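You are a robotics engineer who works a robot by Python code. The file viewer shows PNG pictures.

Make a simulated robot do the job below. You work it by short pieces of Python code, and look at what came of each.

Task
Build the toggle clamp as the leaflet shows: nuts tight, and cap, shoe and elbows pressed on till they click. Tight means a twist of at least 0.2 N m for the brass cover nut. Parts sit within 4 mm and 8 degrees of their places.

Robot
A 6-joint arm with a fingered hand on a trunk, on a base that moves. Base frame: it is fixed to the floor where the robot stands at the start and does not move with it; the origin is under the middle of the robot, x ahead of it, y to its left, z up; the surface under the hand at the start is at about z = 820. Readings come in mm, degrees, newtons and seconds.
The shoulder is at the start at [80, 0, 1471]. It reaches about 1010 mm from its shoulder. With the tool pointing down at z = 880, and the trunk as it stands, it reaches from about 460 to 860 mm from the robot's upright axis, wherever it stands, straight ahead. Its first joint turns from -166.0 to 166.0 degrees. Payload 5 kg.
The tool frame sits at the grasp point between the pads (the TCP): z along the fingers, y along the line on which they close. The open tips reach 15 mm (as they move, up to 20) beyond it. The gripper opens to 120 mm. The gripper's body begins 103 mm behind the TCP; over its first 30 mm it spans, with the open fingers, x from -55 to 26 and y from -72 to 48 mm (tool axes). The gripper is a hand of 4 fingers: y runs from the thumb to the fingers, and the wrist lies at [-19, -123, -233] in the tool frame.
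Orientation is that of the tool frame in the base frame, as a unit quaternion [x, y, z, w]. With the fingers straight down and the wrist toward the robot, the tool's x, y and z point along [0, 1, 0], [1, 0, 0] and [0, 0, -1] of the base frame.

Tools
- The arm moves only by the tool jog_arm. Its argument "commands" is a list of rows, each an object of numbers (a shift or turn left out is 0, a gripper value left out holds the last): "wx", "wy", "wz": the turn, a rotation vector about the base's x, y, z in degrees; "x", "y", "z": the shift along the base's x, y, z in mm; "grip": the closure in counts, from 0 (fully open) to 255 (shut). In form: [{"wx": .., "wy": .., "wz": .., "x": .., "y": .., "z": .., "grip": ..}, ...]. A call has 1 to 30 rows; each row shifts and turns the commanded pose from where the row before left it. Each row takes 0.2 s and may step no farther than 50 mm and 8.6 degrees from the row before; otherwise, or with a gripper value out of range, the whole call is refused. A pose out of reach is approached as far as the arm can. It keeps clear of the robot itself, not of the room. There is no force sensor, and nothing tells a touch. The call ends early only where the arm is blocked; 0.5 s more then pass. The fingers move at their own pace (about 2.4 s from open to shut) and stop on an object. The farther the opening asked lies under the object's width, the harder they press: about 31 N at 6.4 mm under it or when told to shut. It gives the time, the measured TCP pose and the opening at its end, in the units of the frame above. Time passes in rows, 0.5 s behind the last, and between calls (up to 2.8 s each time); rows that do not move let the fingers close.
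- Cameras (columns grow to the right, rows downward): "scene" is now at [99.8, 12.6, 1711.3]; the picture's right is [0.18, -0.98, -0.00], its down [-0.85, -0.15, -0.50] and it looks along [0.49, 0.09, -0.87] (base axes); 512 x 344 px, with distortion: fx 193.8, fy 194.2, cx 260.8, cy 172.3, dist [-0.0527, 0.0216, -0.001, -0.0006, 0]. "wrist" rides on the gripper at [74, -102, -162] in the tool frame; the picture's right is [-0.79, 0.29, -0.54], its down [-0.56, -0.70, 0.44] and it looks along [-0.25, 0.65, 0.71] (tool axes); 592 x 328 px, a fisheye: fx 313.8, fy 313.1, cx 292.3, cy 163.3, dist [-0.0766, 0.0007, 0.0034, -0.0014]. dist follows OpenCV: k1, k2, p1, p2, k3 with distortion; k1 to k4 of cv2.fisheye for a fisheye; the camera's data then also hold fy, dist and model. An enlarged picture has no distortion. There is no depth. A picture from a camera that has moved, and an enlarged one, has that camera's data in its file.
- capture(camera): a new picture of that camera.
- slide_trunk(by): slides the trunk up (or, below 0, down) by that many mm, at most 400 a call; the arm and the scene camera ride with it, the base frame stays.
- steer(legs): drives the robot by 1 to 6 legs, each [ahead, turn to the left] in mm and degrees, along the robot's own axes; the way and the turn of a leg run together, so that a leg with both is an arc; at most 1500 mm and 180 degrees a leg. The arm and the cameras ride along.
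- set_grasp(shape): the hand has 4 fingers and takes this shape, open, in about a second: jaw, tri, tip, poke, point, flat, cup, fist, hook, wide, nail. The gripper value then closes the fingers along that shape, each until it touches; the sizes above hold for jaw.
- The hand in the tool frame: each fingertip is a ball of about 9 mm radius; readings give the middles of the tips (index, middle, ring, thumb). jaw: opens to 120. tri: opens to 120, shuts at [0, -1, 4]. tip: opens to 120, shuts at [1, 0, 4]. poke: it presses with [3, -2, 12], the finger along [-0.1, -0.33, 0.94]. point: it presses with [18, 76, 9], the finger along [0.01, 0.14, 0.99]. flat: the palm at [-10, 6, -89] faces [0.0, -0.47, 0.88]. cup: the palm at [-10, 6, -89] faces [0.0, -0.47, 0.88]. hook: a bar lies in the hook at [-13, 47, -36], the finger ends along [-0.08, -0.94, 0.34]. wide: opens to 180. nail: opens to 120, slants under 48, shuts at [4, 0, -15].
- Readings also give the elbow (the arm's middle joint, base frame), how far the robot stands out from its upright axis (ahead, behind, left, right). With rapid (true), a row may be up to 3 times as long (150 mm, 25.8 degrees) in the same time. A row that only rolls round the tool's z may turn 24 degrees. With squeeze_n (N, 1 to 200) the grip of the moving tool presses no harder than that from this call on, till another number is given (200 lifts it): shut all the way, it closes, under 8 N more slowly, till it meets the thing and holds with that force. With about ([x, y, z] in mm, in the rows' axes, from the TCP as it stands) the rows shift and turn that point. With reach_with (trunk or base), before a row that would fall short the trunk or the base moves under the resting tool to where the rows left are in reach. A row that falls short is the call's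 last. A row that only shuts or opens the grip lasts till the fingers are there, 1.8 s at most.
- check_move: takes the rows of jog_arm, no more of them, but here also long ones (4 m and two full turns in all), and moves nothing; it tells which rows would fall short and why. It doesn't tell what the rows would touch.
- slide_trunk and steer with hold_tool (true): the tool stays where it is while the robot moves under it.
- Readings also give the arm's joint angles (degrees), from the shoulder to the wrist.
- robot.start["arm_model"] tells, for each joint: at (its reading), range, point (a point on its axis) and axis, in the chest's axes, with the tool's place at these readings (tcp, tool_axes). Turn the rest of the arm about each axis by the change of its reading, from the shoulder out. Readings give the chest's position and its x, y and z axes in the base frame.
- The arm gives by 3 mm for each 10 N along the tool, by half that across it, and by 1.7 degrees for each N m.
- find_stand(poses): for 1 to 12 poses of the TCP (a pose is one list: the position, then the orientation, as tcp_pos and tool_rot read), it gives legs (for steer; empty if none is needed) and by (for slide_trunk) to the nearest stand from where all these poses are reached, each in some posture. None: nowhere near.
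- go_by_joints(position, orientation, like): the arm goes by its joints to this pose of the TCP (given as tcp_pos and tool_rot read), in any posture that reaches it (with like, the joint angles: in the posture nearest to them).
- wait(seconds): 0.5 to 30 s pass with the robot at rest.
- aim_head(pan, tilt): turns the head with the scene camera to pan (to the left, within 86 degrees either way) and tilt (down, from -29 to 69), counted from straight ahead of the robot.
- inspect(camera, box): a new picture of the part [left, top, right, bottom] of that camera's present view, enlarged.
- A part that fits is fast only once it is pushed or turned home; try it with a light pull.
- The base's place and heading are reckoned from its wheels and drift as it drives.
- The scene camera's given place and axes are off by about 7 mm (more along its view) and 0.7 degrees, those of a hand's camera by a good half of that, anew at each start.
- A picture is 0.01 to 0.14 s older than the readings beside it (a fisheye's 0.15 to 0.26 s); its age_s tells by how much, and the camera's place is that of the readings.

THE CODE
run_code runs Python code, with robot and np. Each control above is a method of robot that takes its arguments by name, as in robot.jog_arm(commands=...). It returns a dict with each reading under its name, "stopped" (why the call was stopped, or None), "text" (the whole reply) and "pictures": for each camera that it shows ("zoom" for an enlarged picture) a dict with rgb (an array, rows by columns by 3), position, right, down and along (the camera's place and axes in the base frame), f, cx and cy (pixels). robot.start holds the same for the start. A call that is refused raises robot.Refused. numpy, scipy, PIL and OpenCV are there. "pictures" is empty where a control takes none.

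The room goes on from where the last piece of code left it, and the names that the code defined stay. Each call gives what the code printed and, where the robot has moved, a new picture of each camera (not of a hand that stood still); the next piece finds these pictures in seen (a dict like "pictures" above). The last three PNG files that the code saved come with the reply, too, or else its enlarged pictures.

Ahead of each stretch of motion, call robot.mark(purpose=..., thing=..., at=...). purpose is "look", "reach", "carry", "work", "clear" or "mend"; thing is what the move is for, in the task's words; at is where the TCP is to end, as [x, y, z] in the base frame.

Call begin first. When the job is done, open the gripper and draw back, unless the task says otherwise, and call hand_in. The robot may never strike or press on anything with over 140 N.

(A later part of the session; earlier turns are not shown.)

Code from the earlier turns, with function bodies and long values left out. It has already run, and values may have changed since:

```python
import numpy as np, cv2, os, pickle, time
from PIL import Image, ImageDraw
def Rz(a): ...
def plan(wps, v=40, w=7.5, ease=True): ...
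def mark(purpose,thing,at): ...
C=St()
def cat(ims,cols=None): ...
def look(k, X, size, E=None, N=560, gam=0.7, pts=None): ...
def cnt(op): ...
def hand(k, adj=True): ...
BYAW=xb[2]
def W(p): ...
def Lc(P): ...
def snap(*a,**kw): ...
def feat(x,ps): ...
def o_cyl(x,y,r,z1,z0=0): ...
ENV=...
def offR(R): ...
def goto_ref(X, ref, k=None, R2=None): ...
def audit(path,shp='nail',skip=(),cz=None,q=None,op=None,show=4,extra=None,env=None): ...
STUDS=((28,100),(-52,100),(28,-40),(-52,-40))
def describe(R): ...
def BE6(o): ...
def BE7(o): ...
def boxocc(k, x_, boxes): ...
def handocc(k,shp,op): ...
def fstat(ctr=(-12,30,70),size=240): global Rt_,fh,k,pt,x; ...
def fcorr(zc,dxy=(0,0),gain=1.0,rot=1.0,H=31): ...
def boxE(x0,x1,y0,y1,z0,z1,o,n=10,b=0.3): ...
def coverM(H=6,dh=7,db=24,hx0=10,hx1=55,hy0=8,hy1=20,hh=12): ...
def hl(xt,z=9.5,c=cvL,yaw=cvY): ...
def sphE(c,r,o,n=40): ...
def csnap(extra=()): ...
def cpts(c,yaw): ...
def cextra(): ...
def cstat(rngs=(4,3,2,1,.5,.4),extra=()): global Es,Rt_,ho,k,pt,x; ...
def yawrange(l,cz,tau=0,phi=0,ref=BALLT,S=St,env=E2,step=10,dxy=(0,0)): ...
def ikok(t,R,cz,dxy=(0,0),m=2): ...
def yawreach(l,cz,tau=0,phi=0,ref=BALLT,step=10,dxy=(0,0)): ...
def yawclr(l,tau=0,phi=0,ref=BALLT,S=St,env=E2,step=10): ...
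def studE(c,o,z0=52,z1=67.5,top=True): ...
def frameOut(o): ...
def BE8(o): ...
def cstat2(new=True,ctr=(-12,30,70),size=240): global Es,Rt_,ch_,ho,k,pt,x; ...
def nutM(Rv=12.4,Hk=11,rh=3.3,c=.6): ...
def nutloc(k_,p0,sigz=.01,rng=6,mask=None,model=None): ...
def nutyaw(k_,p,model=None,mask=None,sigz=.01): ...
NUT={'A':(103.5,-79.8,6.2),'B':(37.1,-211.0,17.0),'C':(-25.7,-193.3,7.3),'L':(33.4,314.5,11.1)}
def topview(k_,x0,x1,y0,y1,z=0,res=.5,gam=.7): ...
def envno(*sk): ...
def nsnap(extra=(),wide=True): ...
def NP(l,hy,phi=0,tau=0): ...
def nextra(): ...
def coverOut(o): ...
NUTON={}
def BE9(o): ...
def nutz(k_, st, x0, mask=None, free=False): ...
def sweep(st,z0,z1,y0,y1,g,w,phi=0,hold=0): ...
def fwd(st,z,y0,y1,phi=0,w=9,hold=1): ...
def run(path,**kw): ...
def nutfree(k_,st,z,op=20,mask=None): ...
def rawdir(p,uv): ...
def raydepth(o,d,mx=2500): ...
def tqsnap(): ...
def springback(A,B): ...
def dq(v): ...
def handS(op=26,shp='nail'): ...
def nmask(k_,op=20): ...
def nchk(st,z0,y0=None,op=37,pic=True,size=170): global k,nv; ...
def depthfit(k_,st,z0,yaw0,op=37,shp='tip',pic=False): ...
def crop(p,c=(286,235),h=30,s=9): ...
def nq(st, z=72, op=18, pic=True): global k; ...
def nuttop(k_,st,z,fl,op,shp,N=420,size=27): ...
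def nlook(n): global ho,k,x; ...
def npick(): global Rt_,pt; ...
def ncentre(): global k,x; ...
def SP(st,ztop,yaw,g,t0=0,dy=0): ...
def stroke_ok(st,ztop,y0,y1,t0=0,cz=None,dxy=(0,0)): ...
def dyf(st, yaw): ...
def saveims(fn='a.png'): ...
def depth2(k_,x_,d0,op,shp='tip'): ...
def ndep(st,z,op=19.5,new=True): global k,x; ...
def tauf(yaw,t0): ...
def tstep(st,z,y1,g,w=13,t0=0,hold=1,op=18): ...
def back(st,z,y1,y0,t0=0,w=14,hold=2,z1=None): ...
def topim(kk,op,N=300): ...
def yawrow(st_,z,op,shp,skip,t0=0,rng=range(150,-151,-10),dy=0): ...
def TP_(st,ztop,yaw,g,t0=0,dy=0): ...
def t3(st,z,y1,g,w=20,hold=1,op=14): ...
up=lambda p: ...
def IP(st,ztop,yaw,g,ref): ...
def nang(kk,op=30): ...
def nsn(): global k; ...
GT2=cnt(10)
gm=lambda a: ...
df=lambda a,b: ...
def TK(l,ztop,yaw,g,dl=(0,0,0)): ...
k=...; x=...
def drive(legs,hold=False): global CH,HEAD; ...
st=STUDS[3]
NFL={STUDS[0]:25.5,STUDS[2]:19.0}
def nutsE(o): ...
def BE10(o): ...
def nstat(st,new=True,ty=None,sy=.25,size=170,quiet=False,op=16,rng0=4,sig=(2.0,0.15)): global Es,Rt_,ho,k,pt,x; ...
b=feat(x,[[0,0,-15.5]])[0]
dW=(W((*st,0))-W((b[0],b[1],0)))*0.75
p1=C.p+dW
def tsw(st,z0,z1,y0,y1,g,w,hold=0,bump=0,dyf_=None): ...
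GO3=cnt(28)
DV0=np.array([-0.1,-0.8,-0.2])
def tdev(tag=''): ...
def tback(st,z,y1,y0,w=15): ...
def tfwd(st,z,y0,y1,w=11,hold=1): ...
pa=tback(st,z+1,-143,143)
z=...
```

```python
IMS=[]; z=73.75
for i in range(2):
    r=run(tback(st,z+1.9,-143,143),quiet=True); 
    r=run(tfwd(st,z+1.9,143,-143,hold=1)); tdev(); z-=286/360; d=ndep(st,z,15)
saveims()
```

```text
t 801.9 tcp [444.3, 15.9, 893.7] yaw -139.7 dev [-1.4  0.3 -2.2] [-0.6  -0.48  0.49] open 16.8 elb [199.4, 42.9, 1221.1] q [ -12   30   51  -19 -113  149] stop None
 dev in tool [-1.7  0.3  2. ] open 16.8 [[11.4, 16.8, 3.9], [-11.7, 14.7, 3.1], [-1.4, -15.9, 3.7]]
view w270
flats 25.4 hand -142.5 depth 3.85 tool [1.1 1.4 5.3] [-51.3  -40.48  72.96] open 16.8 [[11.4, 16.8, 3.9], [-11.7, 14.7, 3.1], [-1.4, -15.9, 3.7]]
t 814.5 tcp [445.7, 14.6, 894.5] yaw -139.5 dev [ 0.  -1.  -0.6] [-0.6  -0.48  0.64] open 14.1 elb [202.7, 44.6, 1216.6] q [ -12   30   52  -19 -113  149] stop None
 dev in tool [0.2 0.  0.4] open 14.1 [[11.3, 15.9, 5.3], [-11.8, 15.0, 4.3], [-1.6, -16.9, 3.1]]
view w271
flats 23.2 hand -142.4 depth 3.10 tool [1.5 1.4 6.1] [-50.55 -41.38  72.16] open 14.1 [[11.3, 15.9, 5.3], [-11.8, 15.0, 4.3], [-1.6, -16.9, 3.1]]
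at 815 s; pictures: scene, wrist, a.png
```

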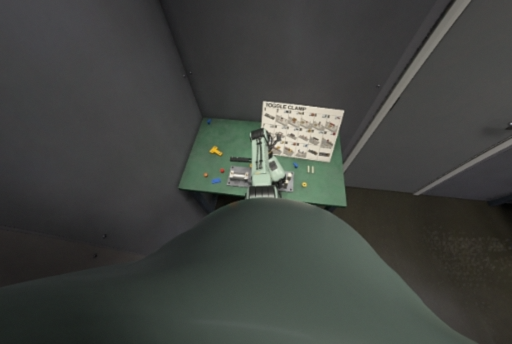

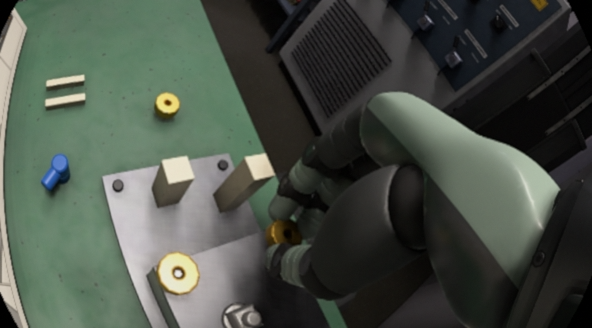

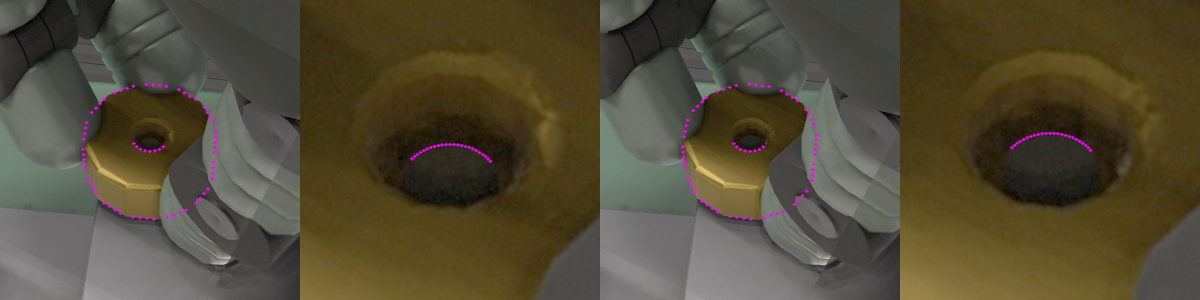

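```python
IMS=[]; TP=[]; z=72.3
r=run(tback(st,z+1.9,-143,143),quiet=True)
r=run(tfwd(st,z+1.9,143,3,w=10,hold=1),squeeze_n=200); tdev(); d=ndep(st,71.8,14); TP.append(topim(k,14))
for y in (-13,-29):
    t3(st,73.7,y,GT2,w=8,hold=0,op=14); tdev()
saveims(); cat(TP).save('b.png')
```

```text
t 824.7 tcp [442.5, 14.0, 894.4] yaw 6.2 dev [-0.9  0.8 -0.5] [0.48 0.19 0.35] open 13.4 elb [-15.8, 0.6, 1143.8] q [  3  -4  98   7 -58 -11] stop None
 dev in tool [ 1.7 -0.6  0.3] open 13.4 [[11.5, 15.5, 5.0], [-11.2, 16.3, 3.5], [-0.3, -17.0, 2.7]]
view w272
flats 22.1 hand 3.3 depth 2.63 tool [1.2 1.7 5.7] [-49.61 -39.19  71.8 ] open 13.4 [[11.5, 15.5, 5.0], [-11.2, 16.3, 3.5], [-0.3, -17.0, 2.7]]
t 825.6 tcp [442.3, 14.4, 894.2] yaw -10.0 dev [-1.   0.8 -0.6] [ 0.29 -0.35  0.21] open 13.9 elb [-25.2, -1.4, 1140.3] q [ -2  -5  98  -8 -57  15] stop None
view w273
flats 7.6 hand -12.8 depth 2.64 tool [1.5 1.4 5.3] [-49.93 -39.52  71.7 ] open 13.9 [[12.3, 14.4, 4.1], [-11.2, 14.7, 4.0], [-0.3, -17.0, 2.7]]
 dev in tool [ 1.4 -1.2  0.4] open 13.9 [[12.3, 14.4, 4.1], [-11.2, 14.7, 4.0], [-0.3, -17.0, 2.7]]
t 826.6 tcp [444.0, 15.4, 892.6] yaw -25.8 dev [ 0.8  1.3 -2.2] [ 0.38 -0.17  0.36] open 13.9 elb [-14.3, 0.6, 1141.6] q [ -8  -3  97 -22 -63  38] stop None
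view w274
flats 24.3 hand -28.6 depth 2.69 tool [1.6 1.1 4.9] [-49.85 -38.88  71.7 ] open 13.9 [[11.8, 14.1, 4.4], [-11.2, 14.7, 4.0], [-1.0, -17.0, 2.7]]
 dev in tool [ 2.3 -0.1  2. ] open 13.9 [[11.8, 14.1, 4.4], [-11.2, 14.7, 4.0], [-1.0, -17.0, 2.7]]
at 827 s; pictures: scene, wrist, a.png, b.png
```

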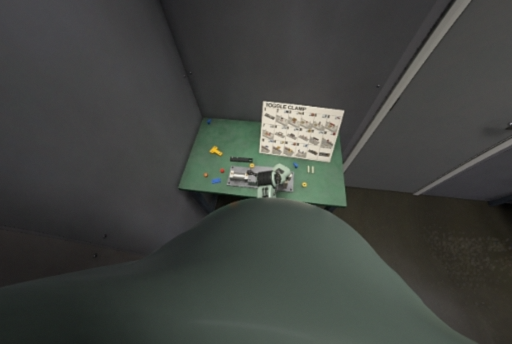

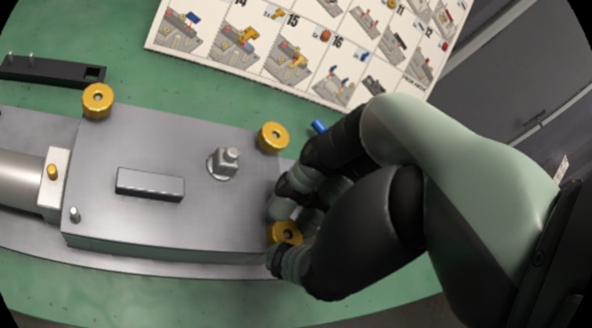

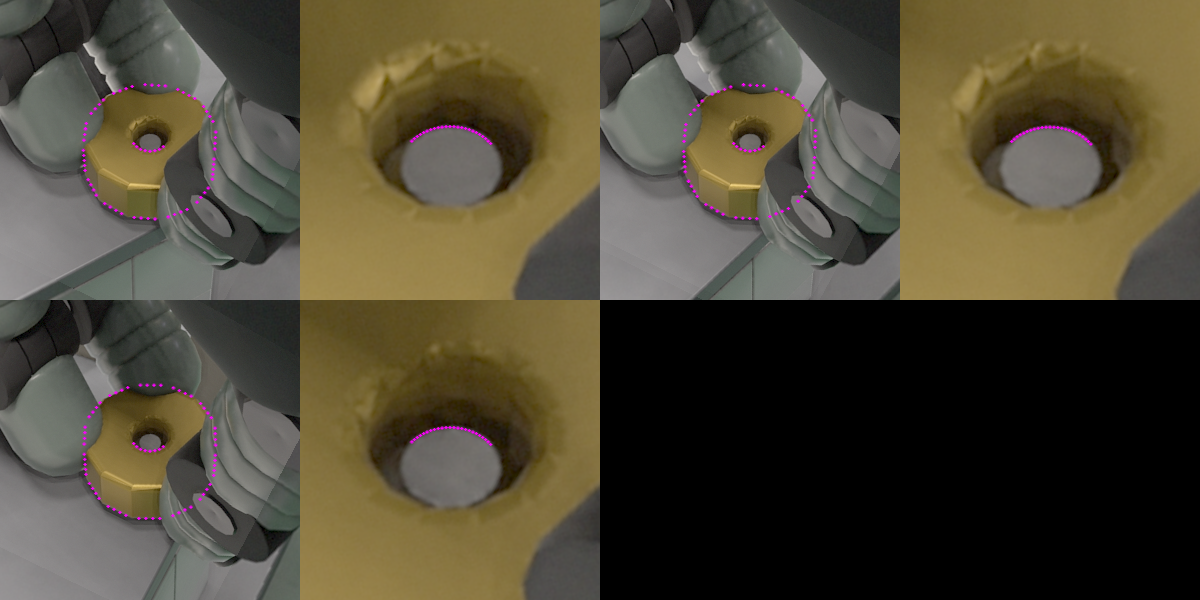

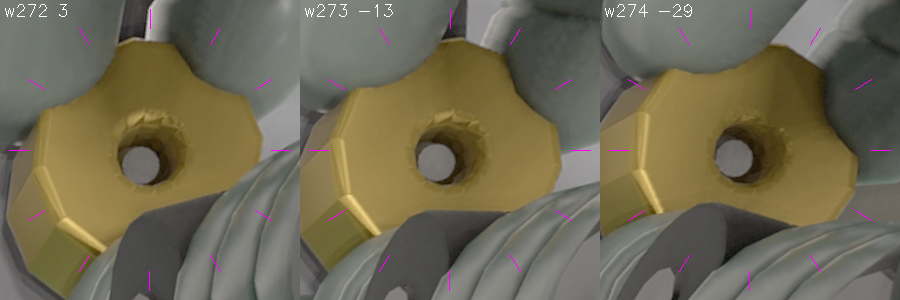

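```python
IMS=[]; TP=[]
for y in (-45,-61,-77):
    t3(st,74.4,y,GT2,w=8,hold=0,op=14); tdev()
saveims(); cat(TP).save('b.png')
```

```text
t 827.5 tcp [444.1, 15.1, 893.6] yaw -41.7 dev [ 0.8  0.5 -1.9] [ 0.4  -0.33  0.5 ] open 13.7 elb [1.6, 6.3, 1142.7] q [-12  -1  94 -30 -72  58] stop None
view w275
flats 8.8 hand -44.5 depth 2.63 tool [0.9 1.1 5.8] [-49.68 -39.21  71.7 ] open 13.7 [[11.8, 14.1, 4.4], [-11.2, 14.7, 4.0], [-1.0, -17.0, 2.7]]
 dev in tool [ 1.6 -0.2  1.7] open 13.7 [[11.8, 14.1, 4.4], [-11.2, 14.7, 4.0], [-1.0, -17.0, 2.7]]
t 828.4 tcp [444.6, 15.6, 893.7] yaw -57.4 dev [ 1.1  0.6 -1.8] [ 0.13 -0.44  0.82] open 14.0 elb [29.2, 18.9, 1147.1] q [-16   3  90 -36 -82  75] stop None
view w276
flats 26.6 hand -60.2 depth 2.68 tool [0.6 1.2 5.6] [-49.73 -39.6   71.7 ] open 14.0 [[10.6, 13.8, 4.1], [-11.2, 14.7, 4.0], [-2.1, -16.9, 3.0]]
 dev in tool [ 1.8 -0.6  1.6] open 14.0 [[10.6, 13.8, 4.1], [-11.2, 14.7, 4.0], [-2.1, -16.9, 3.0]]
t 829.3 tcp [445.6, 15.7, 894.3] yaw -73.0 dev [ 1.8  0.3 -1.2] [-0.46 -0.87  1.21] open 12.9 elb [59.6, 27.2, 1152.8] q [-17   8  84 -38 -91  89] stop None
view w277
flats 17.3 hand -75.7 depth 2.52 tool [0.  1.1 6.3] [-49.23 -40.01  71.7 ] open 12.9 [[11.2, 15.5, 5.0], [-10.9, 15.5, 4.8], [-2.1, -16.9, 3.0]]
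 dev in tool [ 2.1 -0.6  1. ] open 12.9 [[11.2, 15.5, 5.0], [-10.9, 15.5, 4.8], [-2.1, -16.9, 3.0]]
at 829 s; pictures: scene, wrist, a.png, b.png
```

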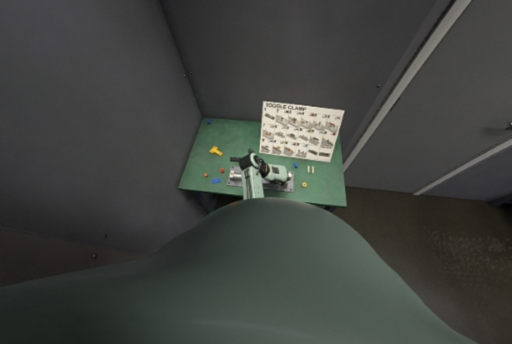

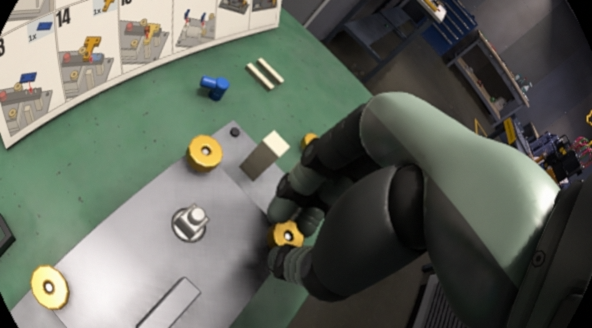

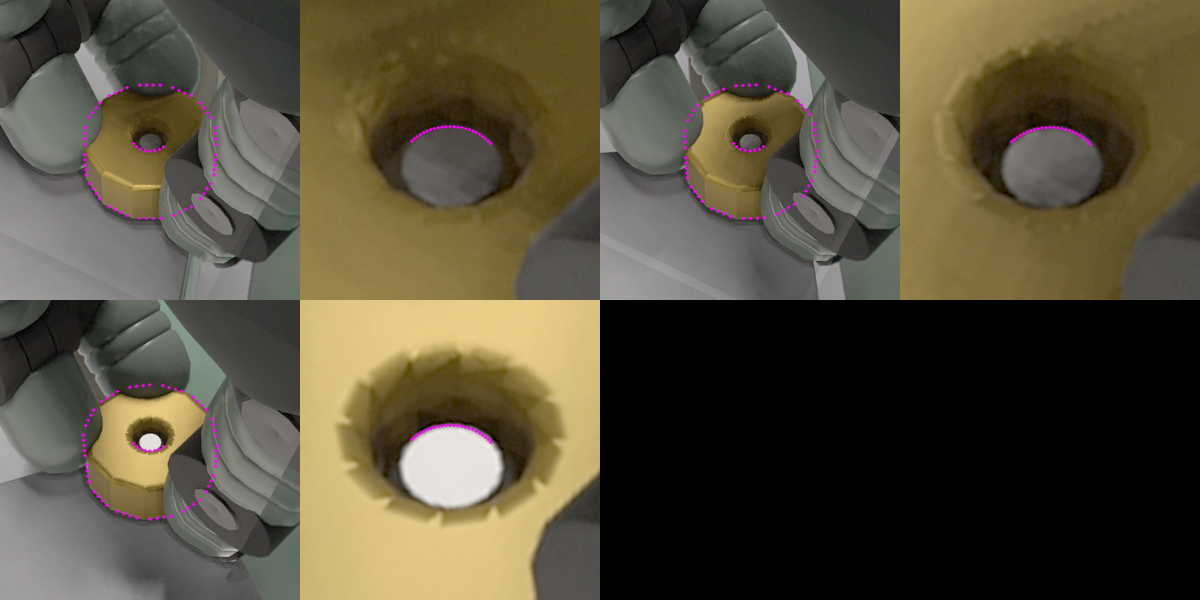

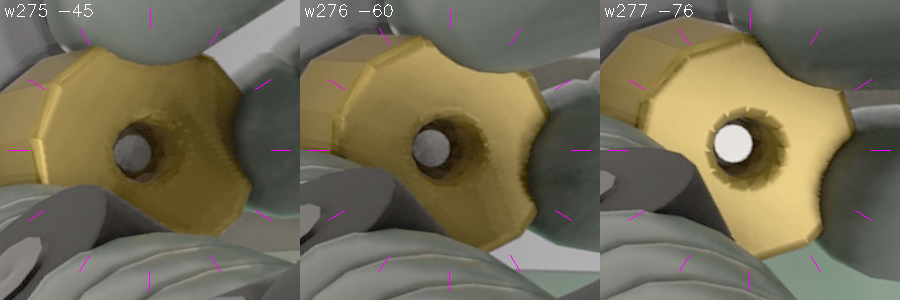

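```python
IMS=[]; TP=[]
t3(st,74.4,-93,GT2,w=8,hold=1,op=14); tdev()
A=tqsnap()
r=run([(C.p,C.R,GO3)]*3); tdev('free')
B=tqsnap(); springback(A,B)
d=ndep(st,71.7,27); TP.append(topim(k,27))
saveims(); cat(TP).save('b.png')
```

```text
t 830.1 tcp [446.1, 15.4, 893.8] yaw -89.2 dev [ 1.8 -0.2 -1.7] [-0.23 -1.03  0.99] open 14.1 elb [95.2, 37.7, 1163.6] q [-17  13  77 -36 -99 104] stop None
view w278
flats 3.8 hand -92.0 depth 2.69 tool [0.2 1.1 5.9] [-49.6  -41.26  71.7 ] open 14.1 [[12.0, 14.3, 2.9], [-10.9, 15.5, 4.8], [-2.1, -16.9, 3.0]]
 dev in tool [ 1.9 -0.6  1.5] open 14.1 [[12.0, 14.3, 2.9], [-10.9, 15.5, 4.8], [-2.1, -16.9, 3.0]]
t 832.0 tcp [442.9, 15.5, 896.1] yaw -90.0 dev [-1.4 -0.1  0.6] [-0.12 -0.57  0.19] open 29.3 elb [92.7, 38.0, 1161.8] q [ -17   13   77  -36 -100  104] stop None
free dev in tool [-1.3 -0.7 -0.8] open 29.3 [[10.9, 23.4, 4.7], [-11.2, 25.1, 5.2], [-0.4, -24.2, 3.4]]
44 pts; shift [-3.01 -0.98  0.11] turn [ 0.23  0.03 -3.17] sd [0.01 0.02 0.01] res 0.011 => twist about 1.87 N m
view w279
flats 5.2 hand -92.8 depth 2.75 tool [2.5 0.7 7.2] [-50.57 -40.5   71.7 ] open 29.3 [[10.9, 23.4, 4.7], [-11.2, 25.1, 5.2], [-0.4, -24.2, 3.4]]
at 832 s; pictures: scene, wrist, a.png, b.png
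```

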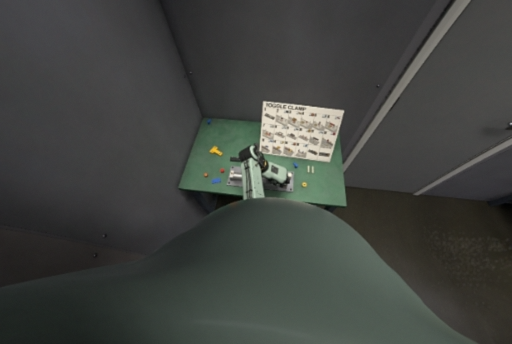

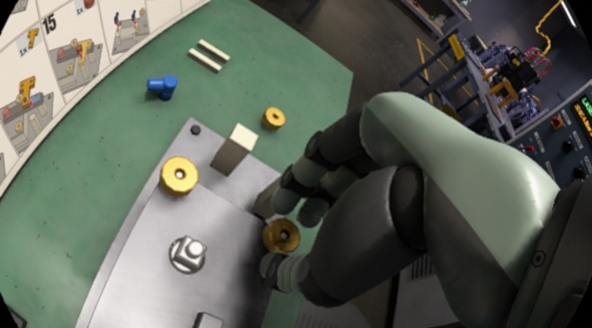

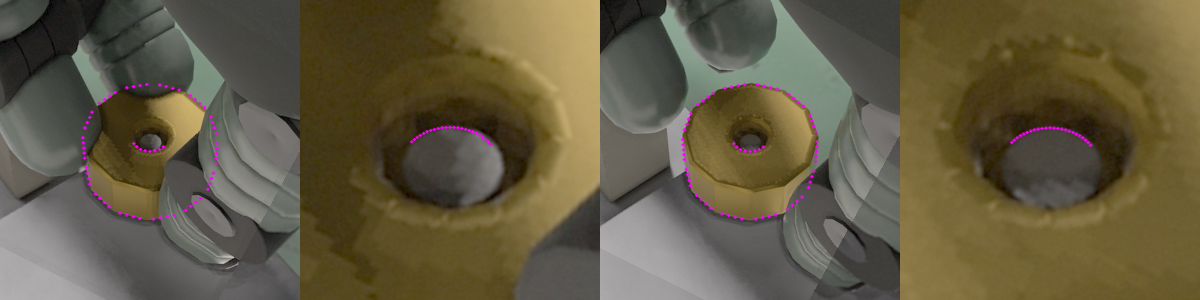

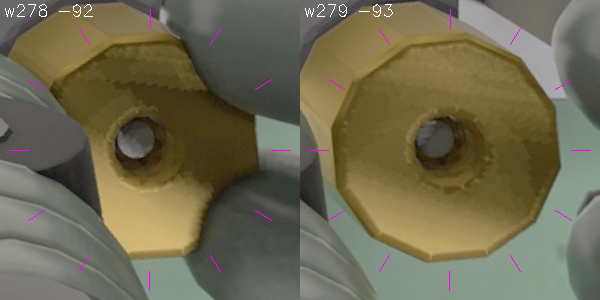

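```python
IMS=[]; TP=[]
r=run([(C.p,C.R,GT2)]*2); tdev('grip')
for y in (-109,-125,-141):
    t3(st,74.2,y,GT2,w=8,hold=0,op=14); tdev()
saveims(); cat(TP).save('b.png')
```

```text
t 833.9 tcp [443.7, 14.2, 894.5] yaw -89.7 dev [-0.6 -1.4 -1. ] [-0.12 -0.57  0.53] open 14.3 elb [92.7, 38.0, 1161.8] q [ -17   13   77  -36 -100  104] stop None
grip dev in tool [-0.5  0.6  0.8] open 14.3 [[11.1, 15.8, 4.9], [-11.2, 14.8, 3.4], [-0.3, -17.3, 3.0]]
t 834.7 tcp [443.4, 16.2, 893.3] yaw -105.9 dev [-1.3  0.5 -2. ] [-0.39 -0.29  0.32] open 14.4 elb [134.8, 46.3, 1179.2] q [ -16   19   69  -32 -106  118] stop None
view w280
flats 1.7 hand -108.6 depth 2.59 tool [2.5 0.8 5.2] [-49.52 -40.46  71.7 ] open 14.4 [[12.8, 15.1, 3.3], [-11.7, 14.4, 2.7], [-4.0, -16.5, 3.7]]
 dev in tool [-1.5 -0.9  1.8] open 14.4 [[12.8, 15.1, 3.3], [-11.7, 14.4, 2.7], [-4.0, -16.5, 3.7]]
t 835.6 tcp [443.9, 16.3, 894.5] yaw -121.6 dev [-1.3  0.6 -0.8] [-0.13 -0.44  0.61] open 13.4 elb [165.5, 50.7, 1194.3] q [ -14   24   61  -27 -111  132] stop None
view w281
flats 2.9 hand -124.5 depth 2.50 tool [2.5 1.3 5.7] [-49.66 -40.31  71.7 ] open 13.4 [[12.7, 14.0, 3.9], [-11.7, 14.4, 4.1], [-0.4, -17.7, 3.5]]
 dev in tool [-1.8 -0.6  0.6] open 13.4 [[12.7, 14.0, 3.9], [-11.7, 14.4, 4.1], [-0.4, -17.7, 3.5]]
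t 836.6 tcp [446.0, 14.5, 894.0] yaw -137.5 dev [ 0.3 -1.1 -1.3] [-0.28 -0.63  0.65] open 13.6 elb [198.3, 49.1, 1214.9] q [ -12   29   53  -20 -113  147] stop None
view w282
flats 3.0 hand -140.3 depth 2.60 tool [0.3 1.2 5.7] [-50.11 -40.91  71.7 ] open 13.6 [[12.8, 12.6, 4.1], [-11.6, 16.2, 3.6], [-2.6, -17.3, 3.1]]
 dev in tool [ 0.5 -0.1  1.1] open 13.6 [[12.8, 12.6, 4.1], [-11.6, 16.2, 3.6], [-2.6, -17.3, 3.1]]
at 837 s; pictures: scene, wrist, a.png, b.png
```

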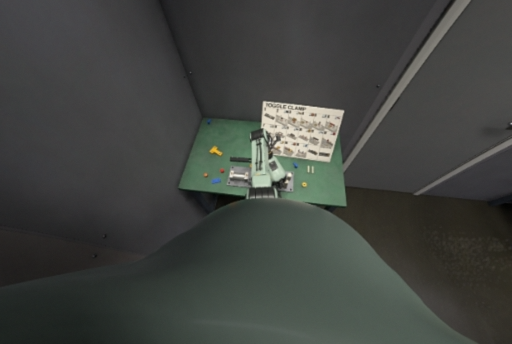

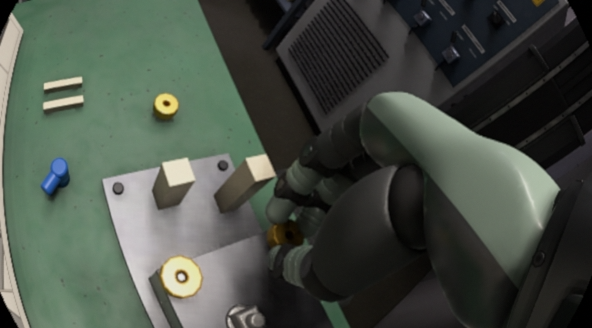

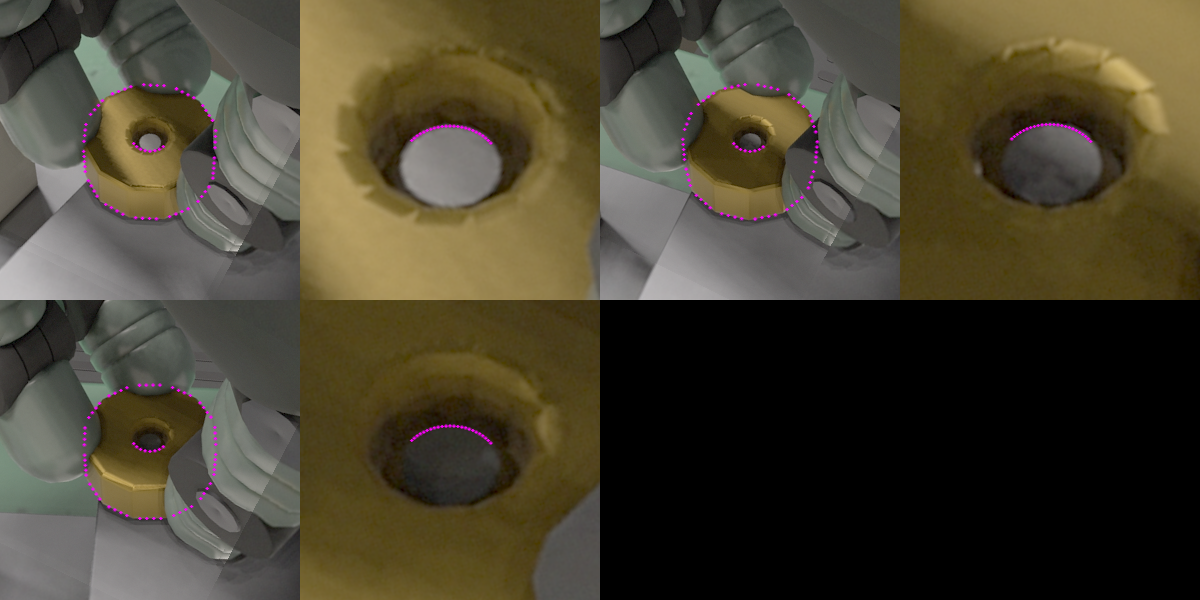

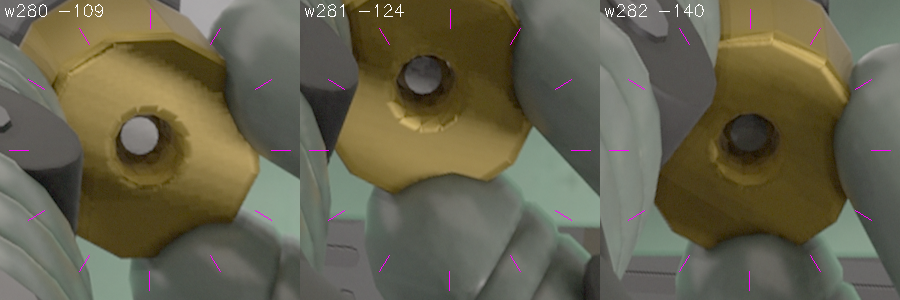

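```python
NUTON[STUDS[3]]=71.7; NFL[STUDS[3]]=4.0; ENV['nutNR']=o_cyl(-52,-40,12.5,71.8)
C_=NUT['C'][:2]
pa=[(C.p,C.R,GO3)]+[TP_(st,z_,y_,GO3) for z_,y_ in ((77,-139),(83,-133),(91,-125),(100,-117))]
mark('clear','brass cover nut',pa[-1][0])
audit(pa,'tri',op=27,skip=('sNR',),show=3)
r=run(pa)
wps=[TK((-48,-60),110,-95,GO3),TK((-36,-135),108,-35,GO3),TK((-27,-188),70,20,GO3),TK(C_,36,37.3,GO3)]
mark('reach','brass cover nut',TK(C_,17.6,37.3,GO3)[0])
pa=plan(wps,25,8); pa+=[pa[-1]]*3
audit(pa,'tri',op=27,show=4)
r=run(pa)
k=snap([(W((*C_,10)),45),(W((*C_,10)),100)],wide=False); ho=handocc(k,'tri',27)
x,xt,E=nutloc(k,W((*C_,15.5)),mask=ho); x,xt,E=nutyaw(k,x[:3],mask=ho)
t,R=hand(k); print(Lc(x[:3]),(x[3]-BYAW-15)%30,xt,describe(R),t-C.p-offR(C.R))
Image.fromarray(look(k,x[:3]+[0,0,8],110,E,N=600)).save('a.png')
```

```text
margins [149.   87.5  50.  133.5   0.9  25. ] err 0.00 max step [1.2 2.7 5.8 3.7 0.7 8.3]
rows 5 [(1.8, 'thumb', 'nutNR', 1), (3.0, 'thumb', 'frame', 0), (8.0, 'index', 'postN', 0)]
t 838.9 tcp [443.9, 15.3, 919.8] yaw -113.7 dev [-1.1 -0.5 -1.3] [ 0.06 -0.25  0.53] open 26.5 elb [146.3, 43.6, 1183.0] q [ -15   21   70  -31 -113  122] stop None
margins [135.5  65.9  47.8 126.7   2.7  53.5] err 0.02 max step [ 3.6  2.9  6.5  7.6  5.3 12.5]
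rows 25 [(9.1, 'thumb', 'nutC', 21), (15.8, 'index', 'postN', 0), (16.7, 'thumb', 'nutNR', 0), (20.3, 'thumb', 'table', 21)]
t 843.9 tcp [477.0, -139.6, 854.0] yaw 40.8 dev [-1.  -0.6 -2.1] [0.1  0.21 0.71] open 26.5 elb [111.1, -74.9, 1172.6] q [ 29  17  65  37 -72 -78] stop None
view w283
[ -25.4  -193.91   15.5 ] 7.8586100366557545 [ 1.55  0.74 22.58] yaw 37.9 tau 0.2 phi -0.0 [ 1.31 -0.85 -2.26]
at 844 s; pictures: scene, wrist, a.png
```

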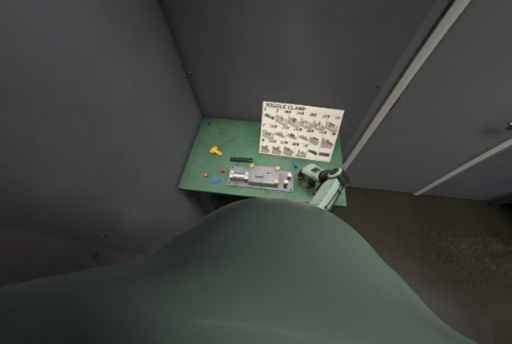

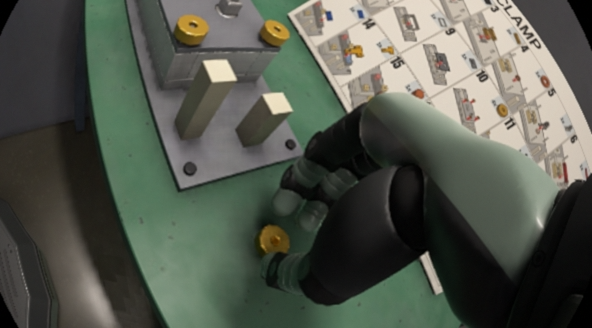

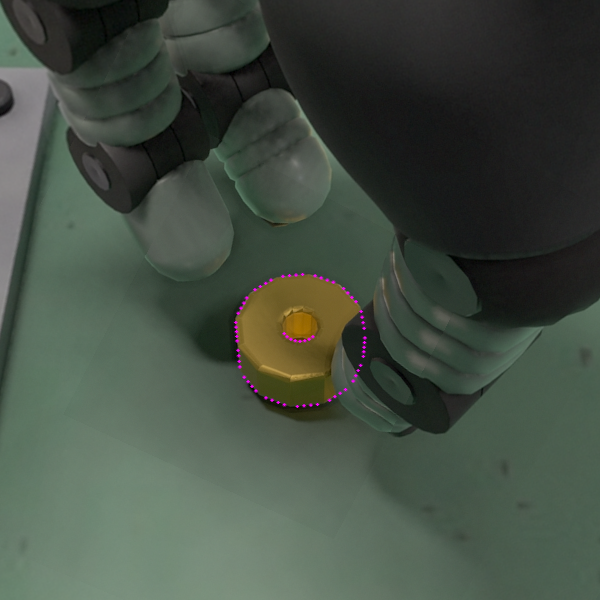

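```python
p1,R1=goto_ref(x[:3],np.array([1.0,1.9,5.6]),k)
pa=[(C.p+(p1-C.p)*np.array([a,a,b]),R1,GO3) for a,b in ((.7,.2),(1,.55),(1,.85),(1,1),(1,1),(1,1))]
r=run(pa)
k=snap([(x[:3]-[0,0,5],50)],wide=False); ho=handocc(k,'tri',27)
x,xt,E=nutloc(k,x[:3],rng=3,mask=ho); x,xt,E=nutyaw(k,x[:3],mask=ho); print(xt,Lc(x[:3]))
if abs(xt[0]-1.0)<1.6 and abs(xt[1]-1.6)<1.8 and 4.3<xt[2]<7.3:
    r=run([(C.p,C.R,GT2)]*2,squeeze_n=10); tdev('grip')
    k=snap([(x[:3]-[0,0,5],50)],wide=False); nm=nmask(k,14)
    x,xt,E=nutloc(k,x[:3],rng=3,mask=nm); x,xt,E=nutyaw(k,x[:3],mask=nm); print(xt,Lc(x[:3]),(x[3]-BYAW-15)%30)
Image.fromarray(look(k,x[:3],70,E,N=500)).save('a.png')
rg=list(range(165,-126,-5)); print('      '+''.join('%4d'%a for a in rg))
for z_ in (73.5,77):
    for op in (14,26): print('%2d %2d '%(z_,op)+yawrow(STUDS[1],z_,op,'tri',('sNL','frame'),rng=rg))
print(stroke_ok(STUDS[1],75,155,-115,0,None,(0,0)),'|',stroke_ok(STUDS[1],92,155,-115,0,None,(0,0)))
```

```text
t 845.2 tcp [475.3, -140.6, 838.2] yaw 40.8 dev [-1.4 -1.3 -0.9] [0.1  0.21 0.71] open 26.5 elb [112.1, -79.0, 1174.9] q [ 29  18  61  37 -69 -80] stop None
view w284
[0.53 3.12 6.34] [ -24.34 -194.17   15.5 ]
t 846.7 tcp [475.2, -140.5, 837.9] yaw 40.8 dev [-1.5 -1.2 -1.2] [0.1  0.21 0.71] open 16.1 elb [108.1, -78.0, 1175.3] q [ 29  18  61  37 -69 -80] stop None
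grip dev in tool [ 0.6 -1.3  1. ] open 16.1 [[11.2, 16.8, 5.3], [-10.6, 17.9, 3.6], [0.4, -18.2, 4.6]]
view w285
[0.61 2.15 6.08] [ -25.26 -194.56   15.5 ] 9.579938878142496
       165 160 155 150 145 140 135 130 125 120 115 110 105 100  95  90  85  80  75  70  65  60  55  50  45  40  35  30  25  20  15  10   5   0  -5 -10 -15 -20 -25 -30 -35 -40 -45 -50 -55 -60 -65 -70 -75 -80 -85 -90 -95-100-105-110-115-120-125
73 14   10   8   7   6   5   4   3   3   3   4   4   5   6   6   4   4   3   2   2   2   3   4   4   6   7   6   6   6   5   4   3   2   2   2   3   4   3   3   3   3   4   5   7   8   8   6   5   4   3   3   3   3   4   5   6   6   6   5   4 handle,cyl,port1
73 26    8   6   4   3   1  -1  -2  -2  -2  -1   0   2   4   6   4   2   1  -0  -2  -2  -2  -2  -1   0   2   4   2   1  -1  -2  -2  -2  -1  -0   1   1  -0  -1  -2  -1  -1   1   2   4   4   2   0  -1  -1  -1  -1   0   2   4   6   4   3   1  -0 handle,port1
77 14   11  10   8   7   6   5   5   5   5   5   6   7   8   7   6   5   4   4   4   4   4   5   6   7   8  10   8   7   6   5   5   4   4   4   5   4   4   4   4   5   6   7   8  10  10   8   7   6   5   4   4   4   4   5   6   7   8   7   6 handle,port1
77 26    9   7   5   4   2   1  -0  -1  -1   0   1   3   5   6   6   4   3   2   1   0   0   1   2   2   4   5   4   3   2   1   1   1   1   2   3   1  -0  -1  -1  -1   0   2   3   5   5   3   1  -0  -1  -1  -1   0   2   4   6   6   4   3   2 handle,port1
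q2min -2 q3 33..96 q5min -110.0 q6 -146..139 err 0.0 | q2min -2 q3 40..98 q5min -113.2 q6 -144..137 err 0.0
at 847 s; pictures: scene, wrist, a.png
```

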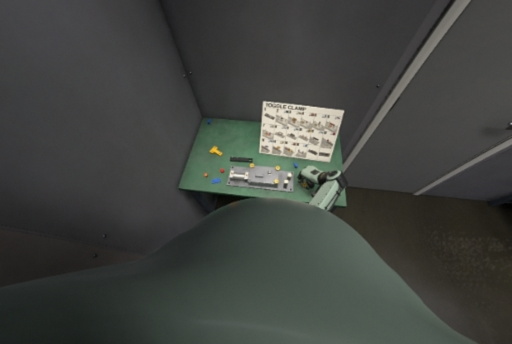

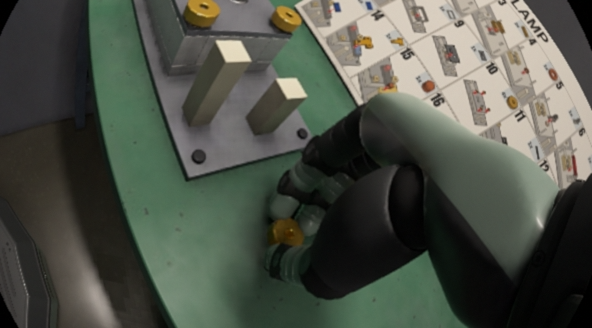

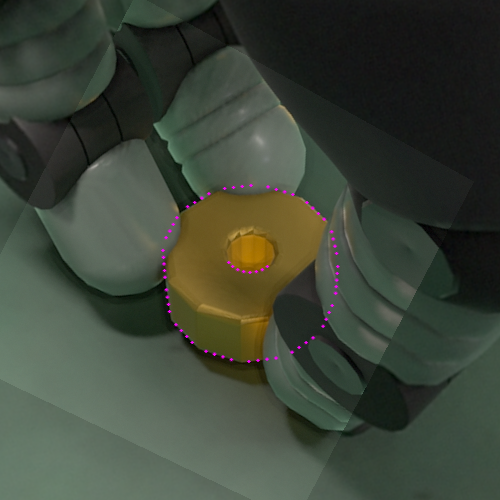

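```python
t,R=hand(k); pt=R.T@(x[:3]-t); Rt_=R.T@Rz(x[3]); ENV.pop('nutC'); st=STUDS[1]
pt=pt+(np.array([74,-102,-162.])-pt)*((pt[1]-1.6)/(pt[1]+102)); print(pt)
wps=[NP((-26,-190,48),42),NP((-32,-140,106),68),NP((-48,-20,110),110),NP((-52,85,103),148),NP((*st,91),158)]
wps=[(p-np.array([0,0.4,-1.5])*(i>2),R,GT2) for i,(p,R,_) in enumerate(wps)]
mark('carry','brass cover nut',NP((*st,76),158)[0])
pa=plan(wps,28,7); pa+=[pa[-1]]*3
nutS=np.array([[*(pt+Rt_@np.array([0,0,-8])),14.5]])
audit(pa,'tri',op=16,extra=nutS,show=5)
```

```text
[1.   1.6  5.19]
margins [135.5  83.3  37.  127.    3.4  25.1] err 0.00 max step [3.  2.3 5.  2.5 5.7 5.2]
rows 23 [(0.8, 'part', 'sNL', 19), (9.0, 'part', 'table', 0), (9.6, 'part', 'postN', 7), (13.5, 'part', 'frame', 19), (14.8, 'part', 'nutNR', 9)]
at 847 s; pictures: none, as the robot has not moved
```

```python
r=run(pa)
nstat(st,ty=1.6)
```

```text
t 851.5 tcp [439.8, 152.8, 911.4] yaw 161.0 dev [-0.4 -1.3 -2.1] [-0.51 -0.08  0.22] open 16.2 elb [248.6, 60.9, 1255.2] q [ -13   38   39   19 -109 -147] stop None
view w286
x [ 0.16  1.44  0.62  0.07 -0.06 -0.1 ] sd [0.27 0.17 0.07 0.04 0.08 0.02]
  w286 469/652 med 0.11
  tool [0.86 1.7  5.17] local [-50.41  99.92  90.5 ] yaw 143.66 tilt [ 0.66 -2.56  0.  ]
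bottom [-49.72 100.1   75.02] change [-0.14  0.1  -0.02] [ 1.89 -1.71  1.13] dev [ 1.61  0.24 -2.05] yaw 158.1 tau 0.4 phi -0.2 [[11.5, 17.3, 5.7], [-10.6, 17.9, 3.6], [0.6, -17.3, 3.4]]
at 852 s; pictures: scene, wrist, a.png
```

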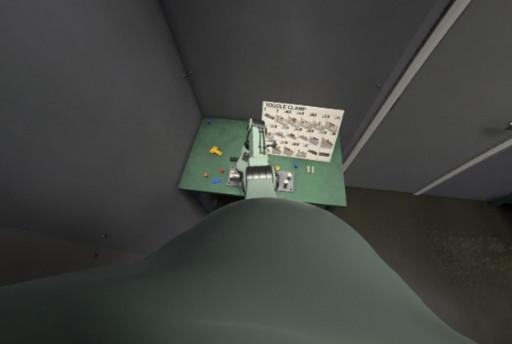

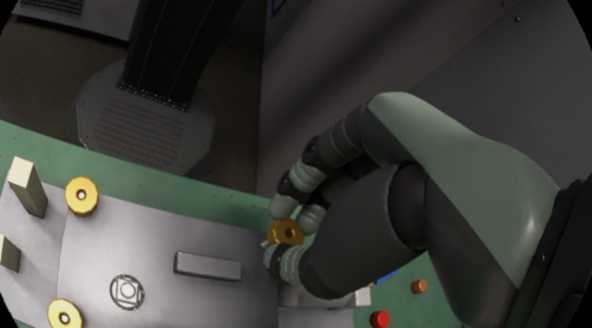

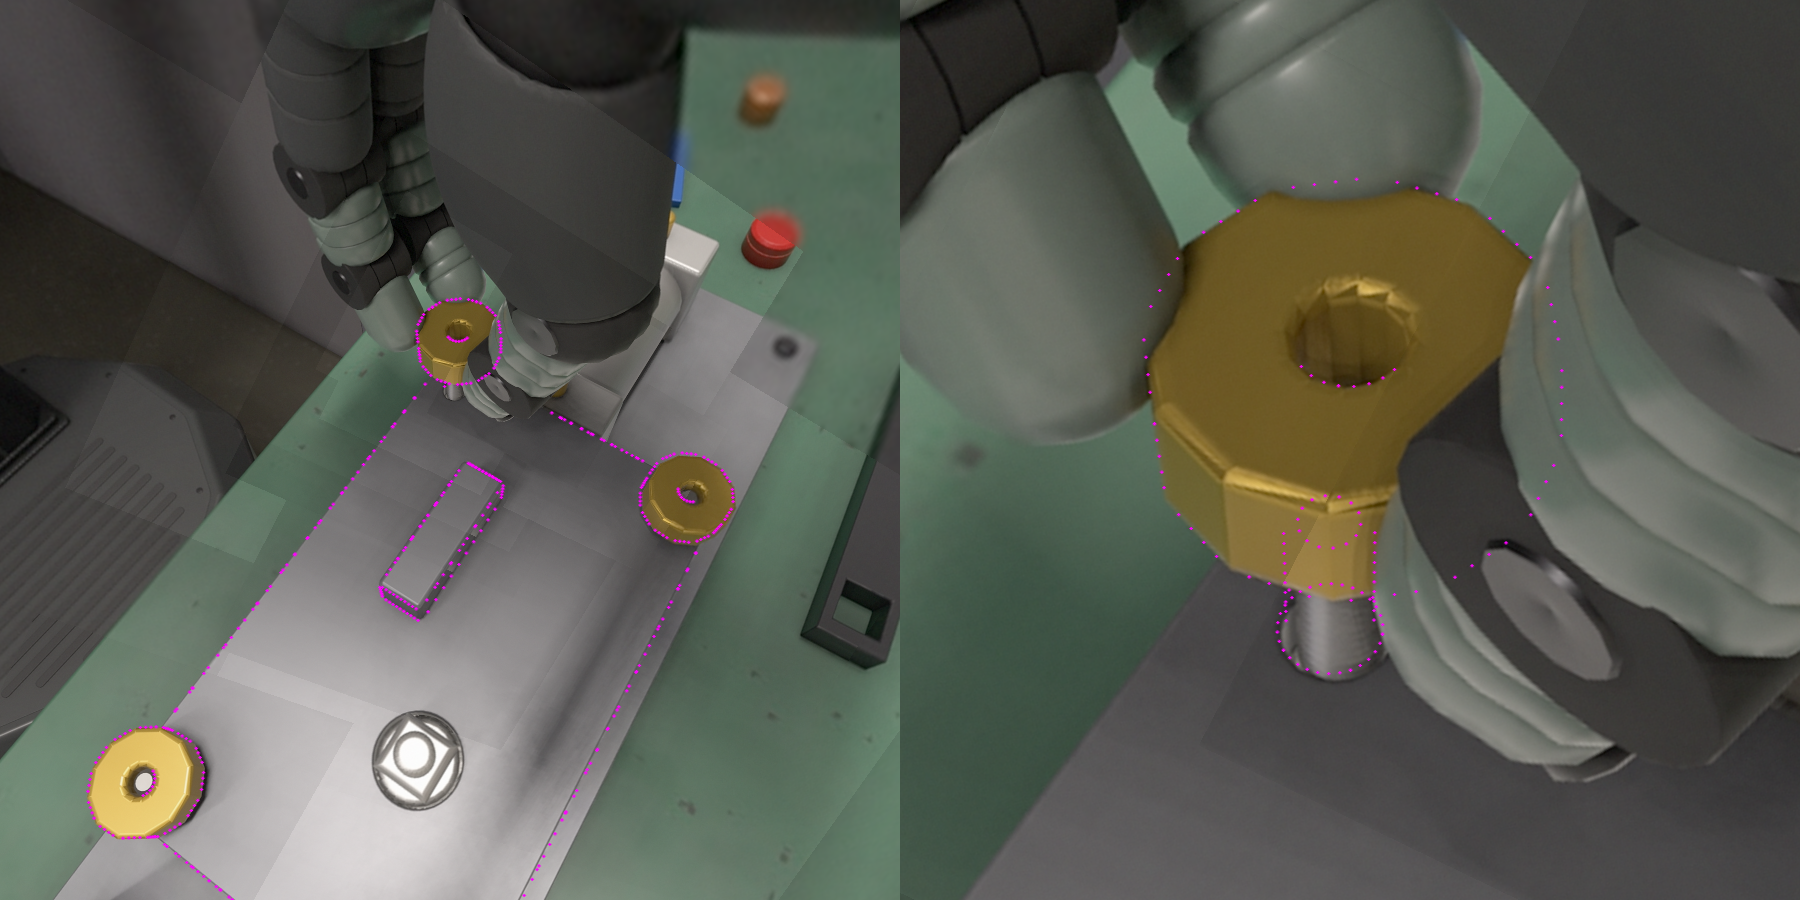

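```python
b=feat(x,[[0,0,-10]])[0]; dW=W((*st,0))-W((b[0],b[1],0))
p1=C.p+dW+[0,0,-3.6]
r=run([((C.p+p1)/2,C.R,GT2)]+[(p1,C.R,GT2)]*3)
nstat(st,ty=1.6)
b=feat(x,[[0,0,-10]])[0]; print(b)
if np.hypot(b[0]-st[0],b[1]-st[1])<1.2:
    p1=C.p+(W((*st,0))-W((b[0],b[1],0)))*0.6; zb=feat(x,[[0,0,-15.5]])[0][2]
    pa=[(p1+[0,0,-z],C.R,GT2) for z in np.linspace(0.6,zb-58.9,10)]; pa+=[pa[-1]]*2
    r=run(pa); nstat(st,ty=1.6); print(Lc(x[:3]))
```

```text
t 852.4 tcp [438.2, 152.9, 909.0] yaw 161.0 dev [ 0.  -1.1 -0.9] [-0.51 -0.08  0.22] open 16.2 elb [245.3, 63.0, 1256.3] q [ -13   38   39   19 -109 -147] stop None
view w287
x [-1.76  1.57 -0.12 -0.2  -0.28 -0.07] sd [0.28 0.18 0.07 0.05 0.08 0.02]
  w287 462/652 med 0.09
  tool [0.8  1.66 5.09] local [-53.01  99.56  86.37] yaw 143.32 tilt [-0.34 -2.54  0.  ]
bottom [-52.32  99.47  70.88] change [-0.06 -0.04 -0.08] [-0.02  0.73  0.46] dev [ 0.94 -0.16 -2.66] yaw 158.2 tau 0.6 phi -0.6 [[11.5, 17.3, 5.7], [-10.6, 17.9, 3.6], [0.6, -17.3, 3.4]]
[-52.56  99.5   76.38]
t 854.9 tcp [438.9, 153.6, 897.9] yaw 161.0 dev [ 0.4 -0.7 -0. ] [-0.51 -0.08  0.22] open 17.2 elb [252.8, 64.3, 1262.8] q [ -13   40   34   19 -106 -148] stop None
view w288
x [-0.45 -1.23 -0.05  0.23 -0.04 -0.27] sd [0.25 0.16 0.07 0.04 0.07 0.02]
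  w288 473/652 med 0.11
  tool [0.11 1.56 6.21] local [-51.12 100.08  75.56] yaw 146.08 tilt [-0.18  0.35  0.  ]
bottom [-51.21 100.03  60.06] change [-0.69 -0.1   1.12] [-2.36  1.29 -3.06] dev [ 2.2  -0.5  -0.35] yaw 158.0 tau 0.3 phi -0.2 [[11.3, 16.3, 4.8], [-10.6, 17.9, 3.6], [0.4, -17.9, 3.2]]
[-51.12 100.08  75.56]
at 855 s; pictures: scene, wrist, a.png
```

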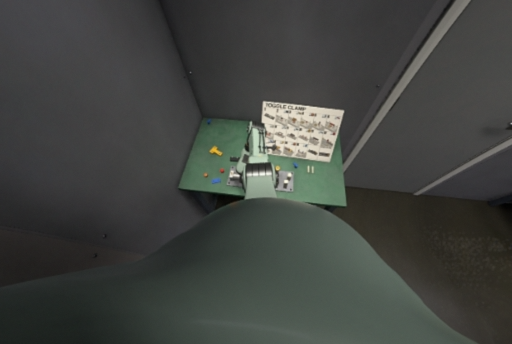

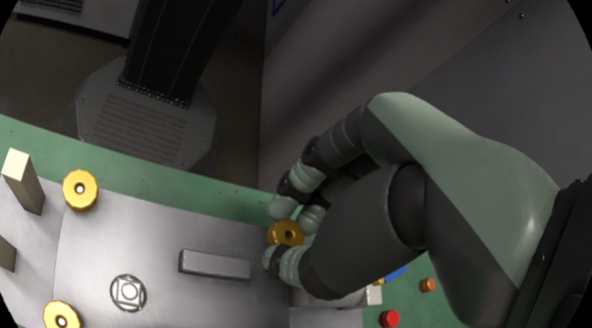

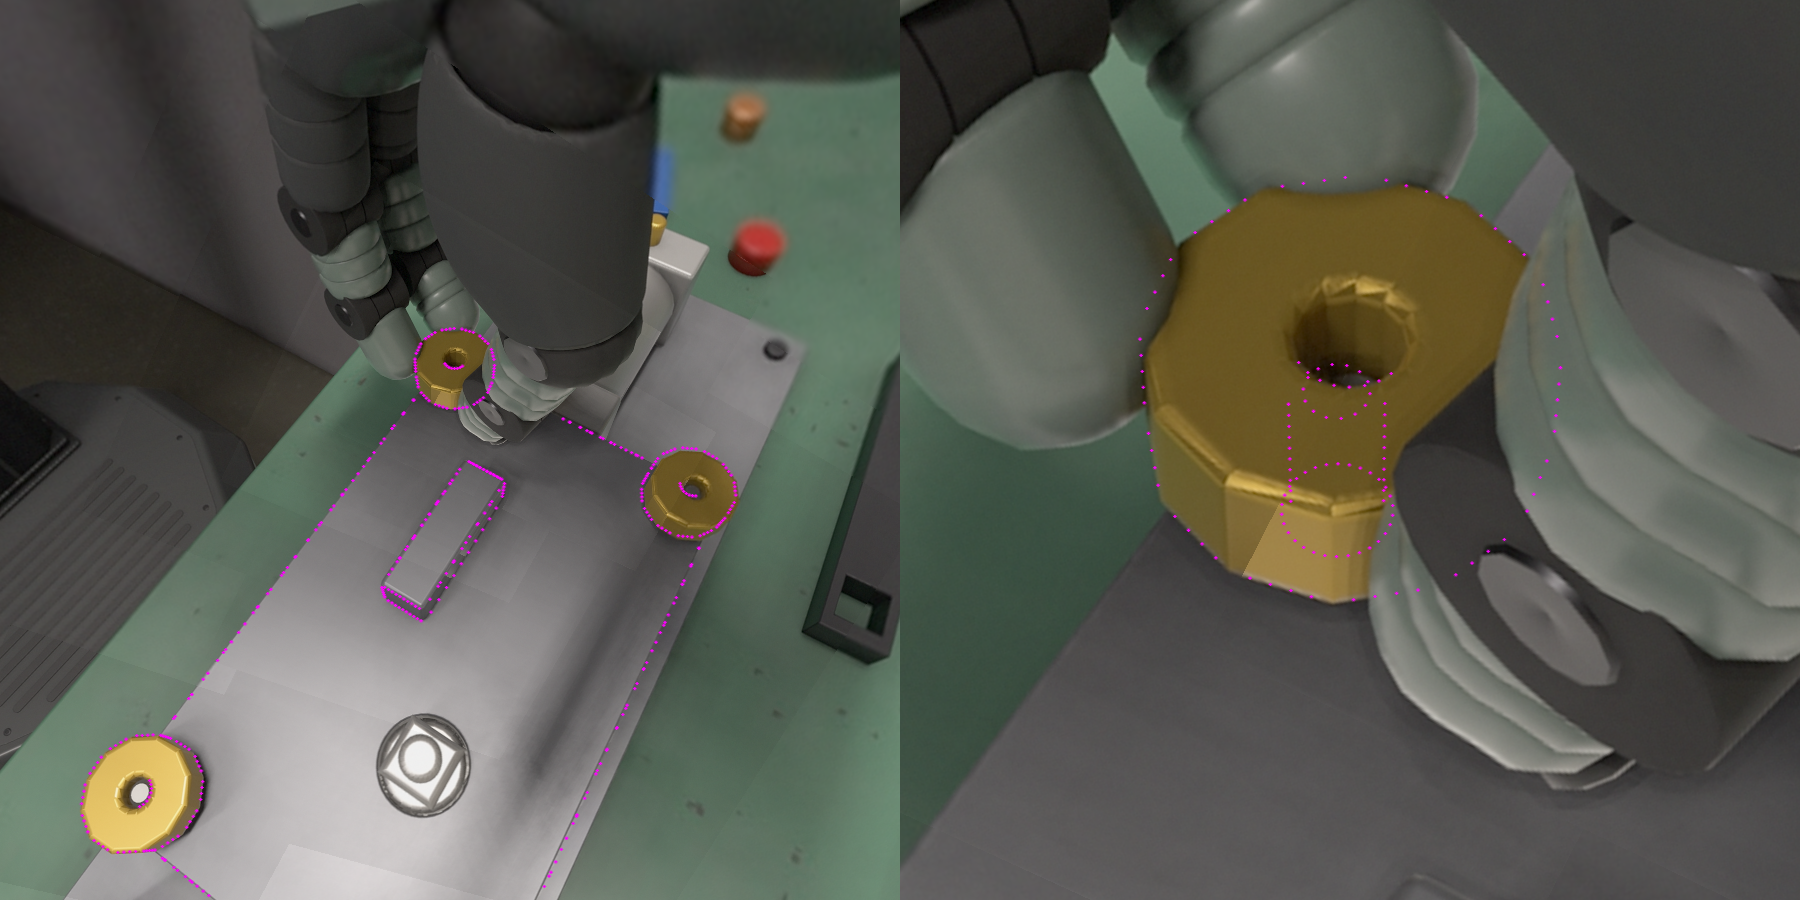

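```python
DLT=np.array([0.8,-0.1,-1.0]); IMS=[]
print(np.round(TP_(st,76,158,GT2)[0]-C.p,2))
pa=tsw(st,75.9,74.8,158,-106,GT2,11,hold=2,bump=-0.5)
pa[0]=((pa[0][0]+C.p)/2,)+pa[0][1:]
audit(pa,'tri',op=16,skip=('sNL',),show=4)
mark('work','brass cover nut',pa[-1][0])
r=run(pa,squeeze_n=16); tdev(); d=ndep(st,75.2,16); saveims()
```

```text
[ 0.53  0.18 -0.82]
margins [130.7  64.1  34.4 127.1   6.3  28.4] err 0.02 max step [ 3.8  3.9  6.7 10.5  6.7 17.4]
rows 27 [(3.3, 'thumb', 'handle', 2), (3.8, 'mid', 'port1', 7), (3.9, 'thumb', 'frame', 7), (8.1, 'thumb', 'cyl', 24)]
t 860.6 tcp [438.6, 157.4, 896.7] yaw -102.9 dev [1.6 1.3 0.8] [ 0.05 -0.58  0.33] open 15.3 elb [157.6, 109.7, 1203.8] q [ -31   27   57  -28 -109  131] stop None
 dev in tool [ 1.2 -2.5 -1. ] open 15.3 [[11.4, 16.4, 4.1], [-11.9, 17.1, 3.6], [-0.7, -15.8, 3.6]]
view w289
flats 0.5 hand -105.6 depth 6.24 tool [0.8 2.  4.9] [-49.88 100.63  75.2 ] open 15.3 [[11.4, 16.4, 4.1], [-11.9, 17.1, 3.6], [-0.7, -15.8, 3.6]]
at 861 s; pictures: scene, wrist, a.png
```

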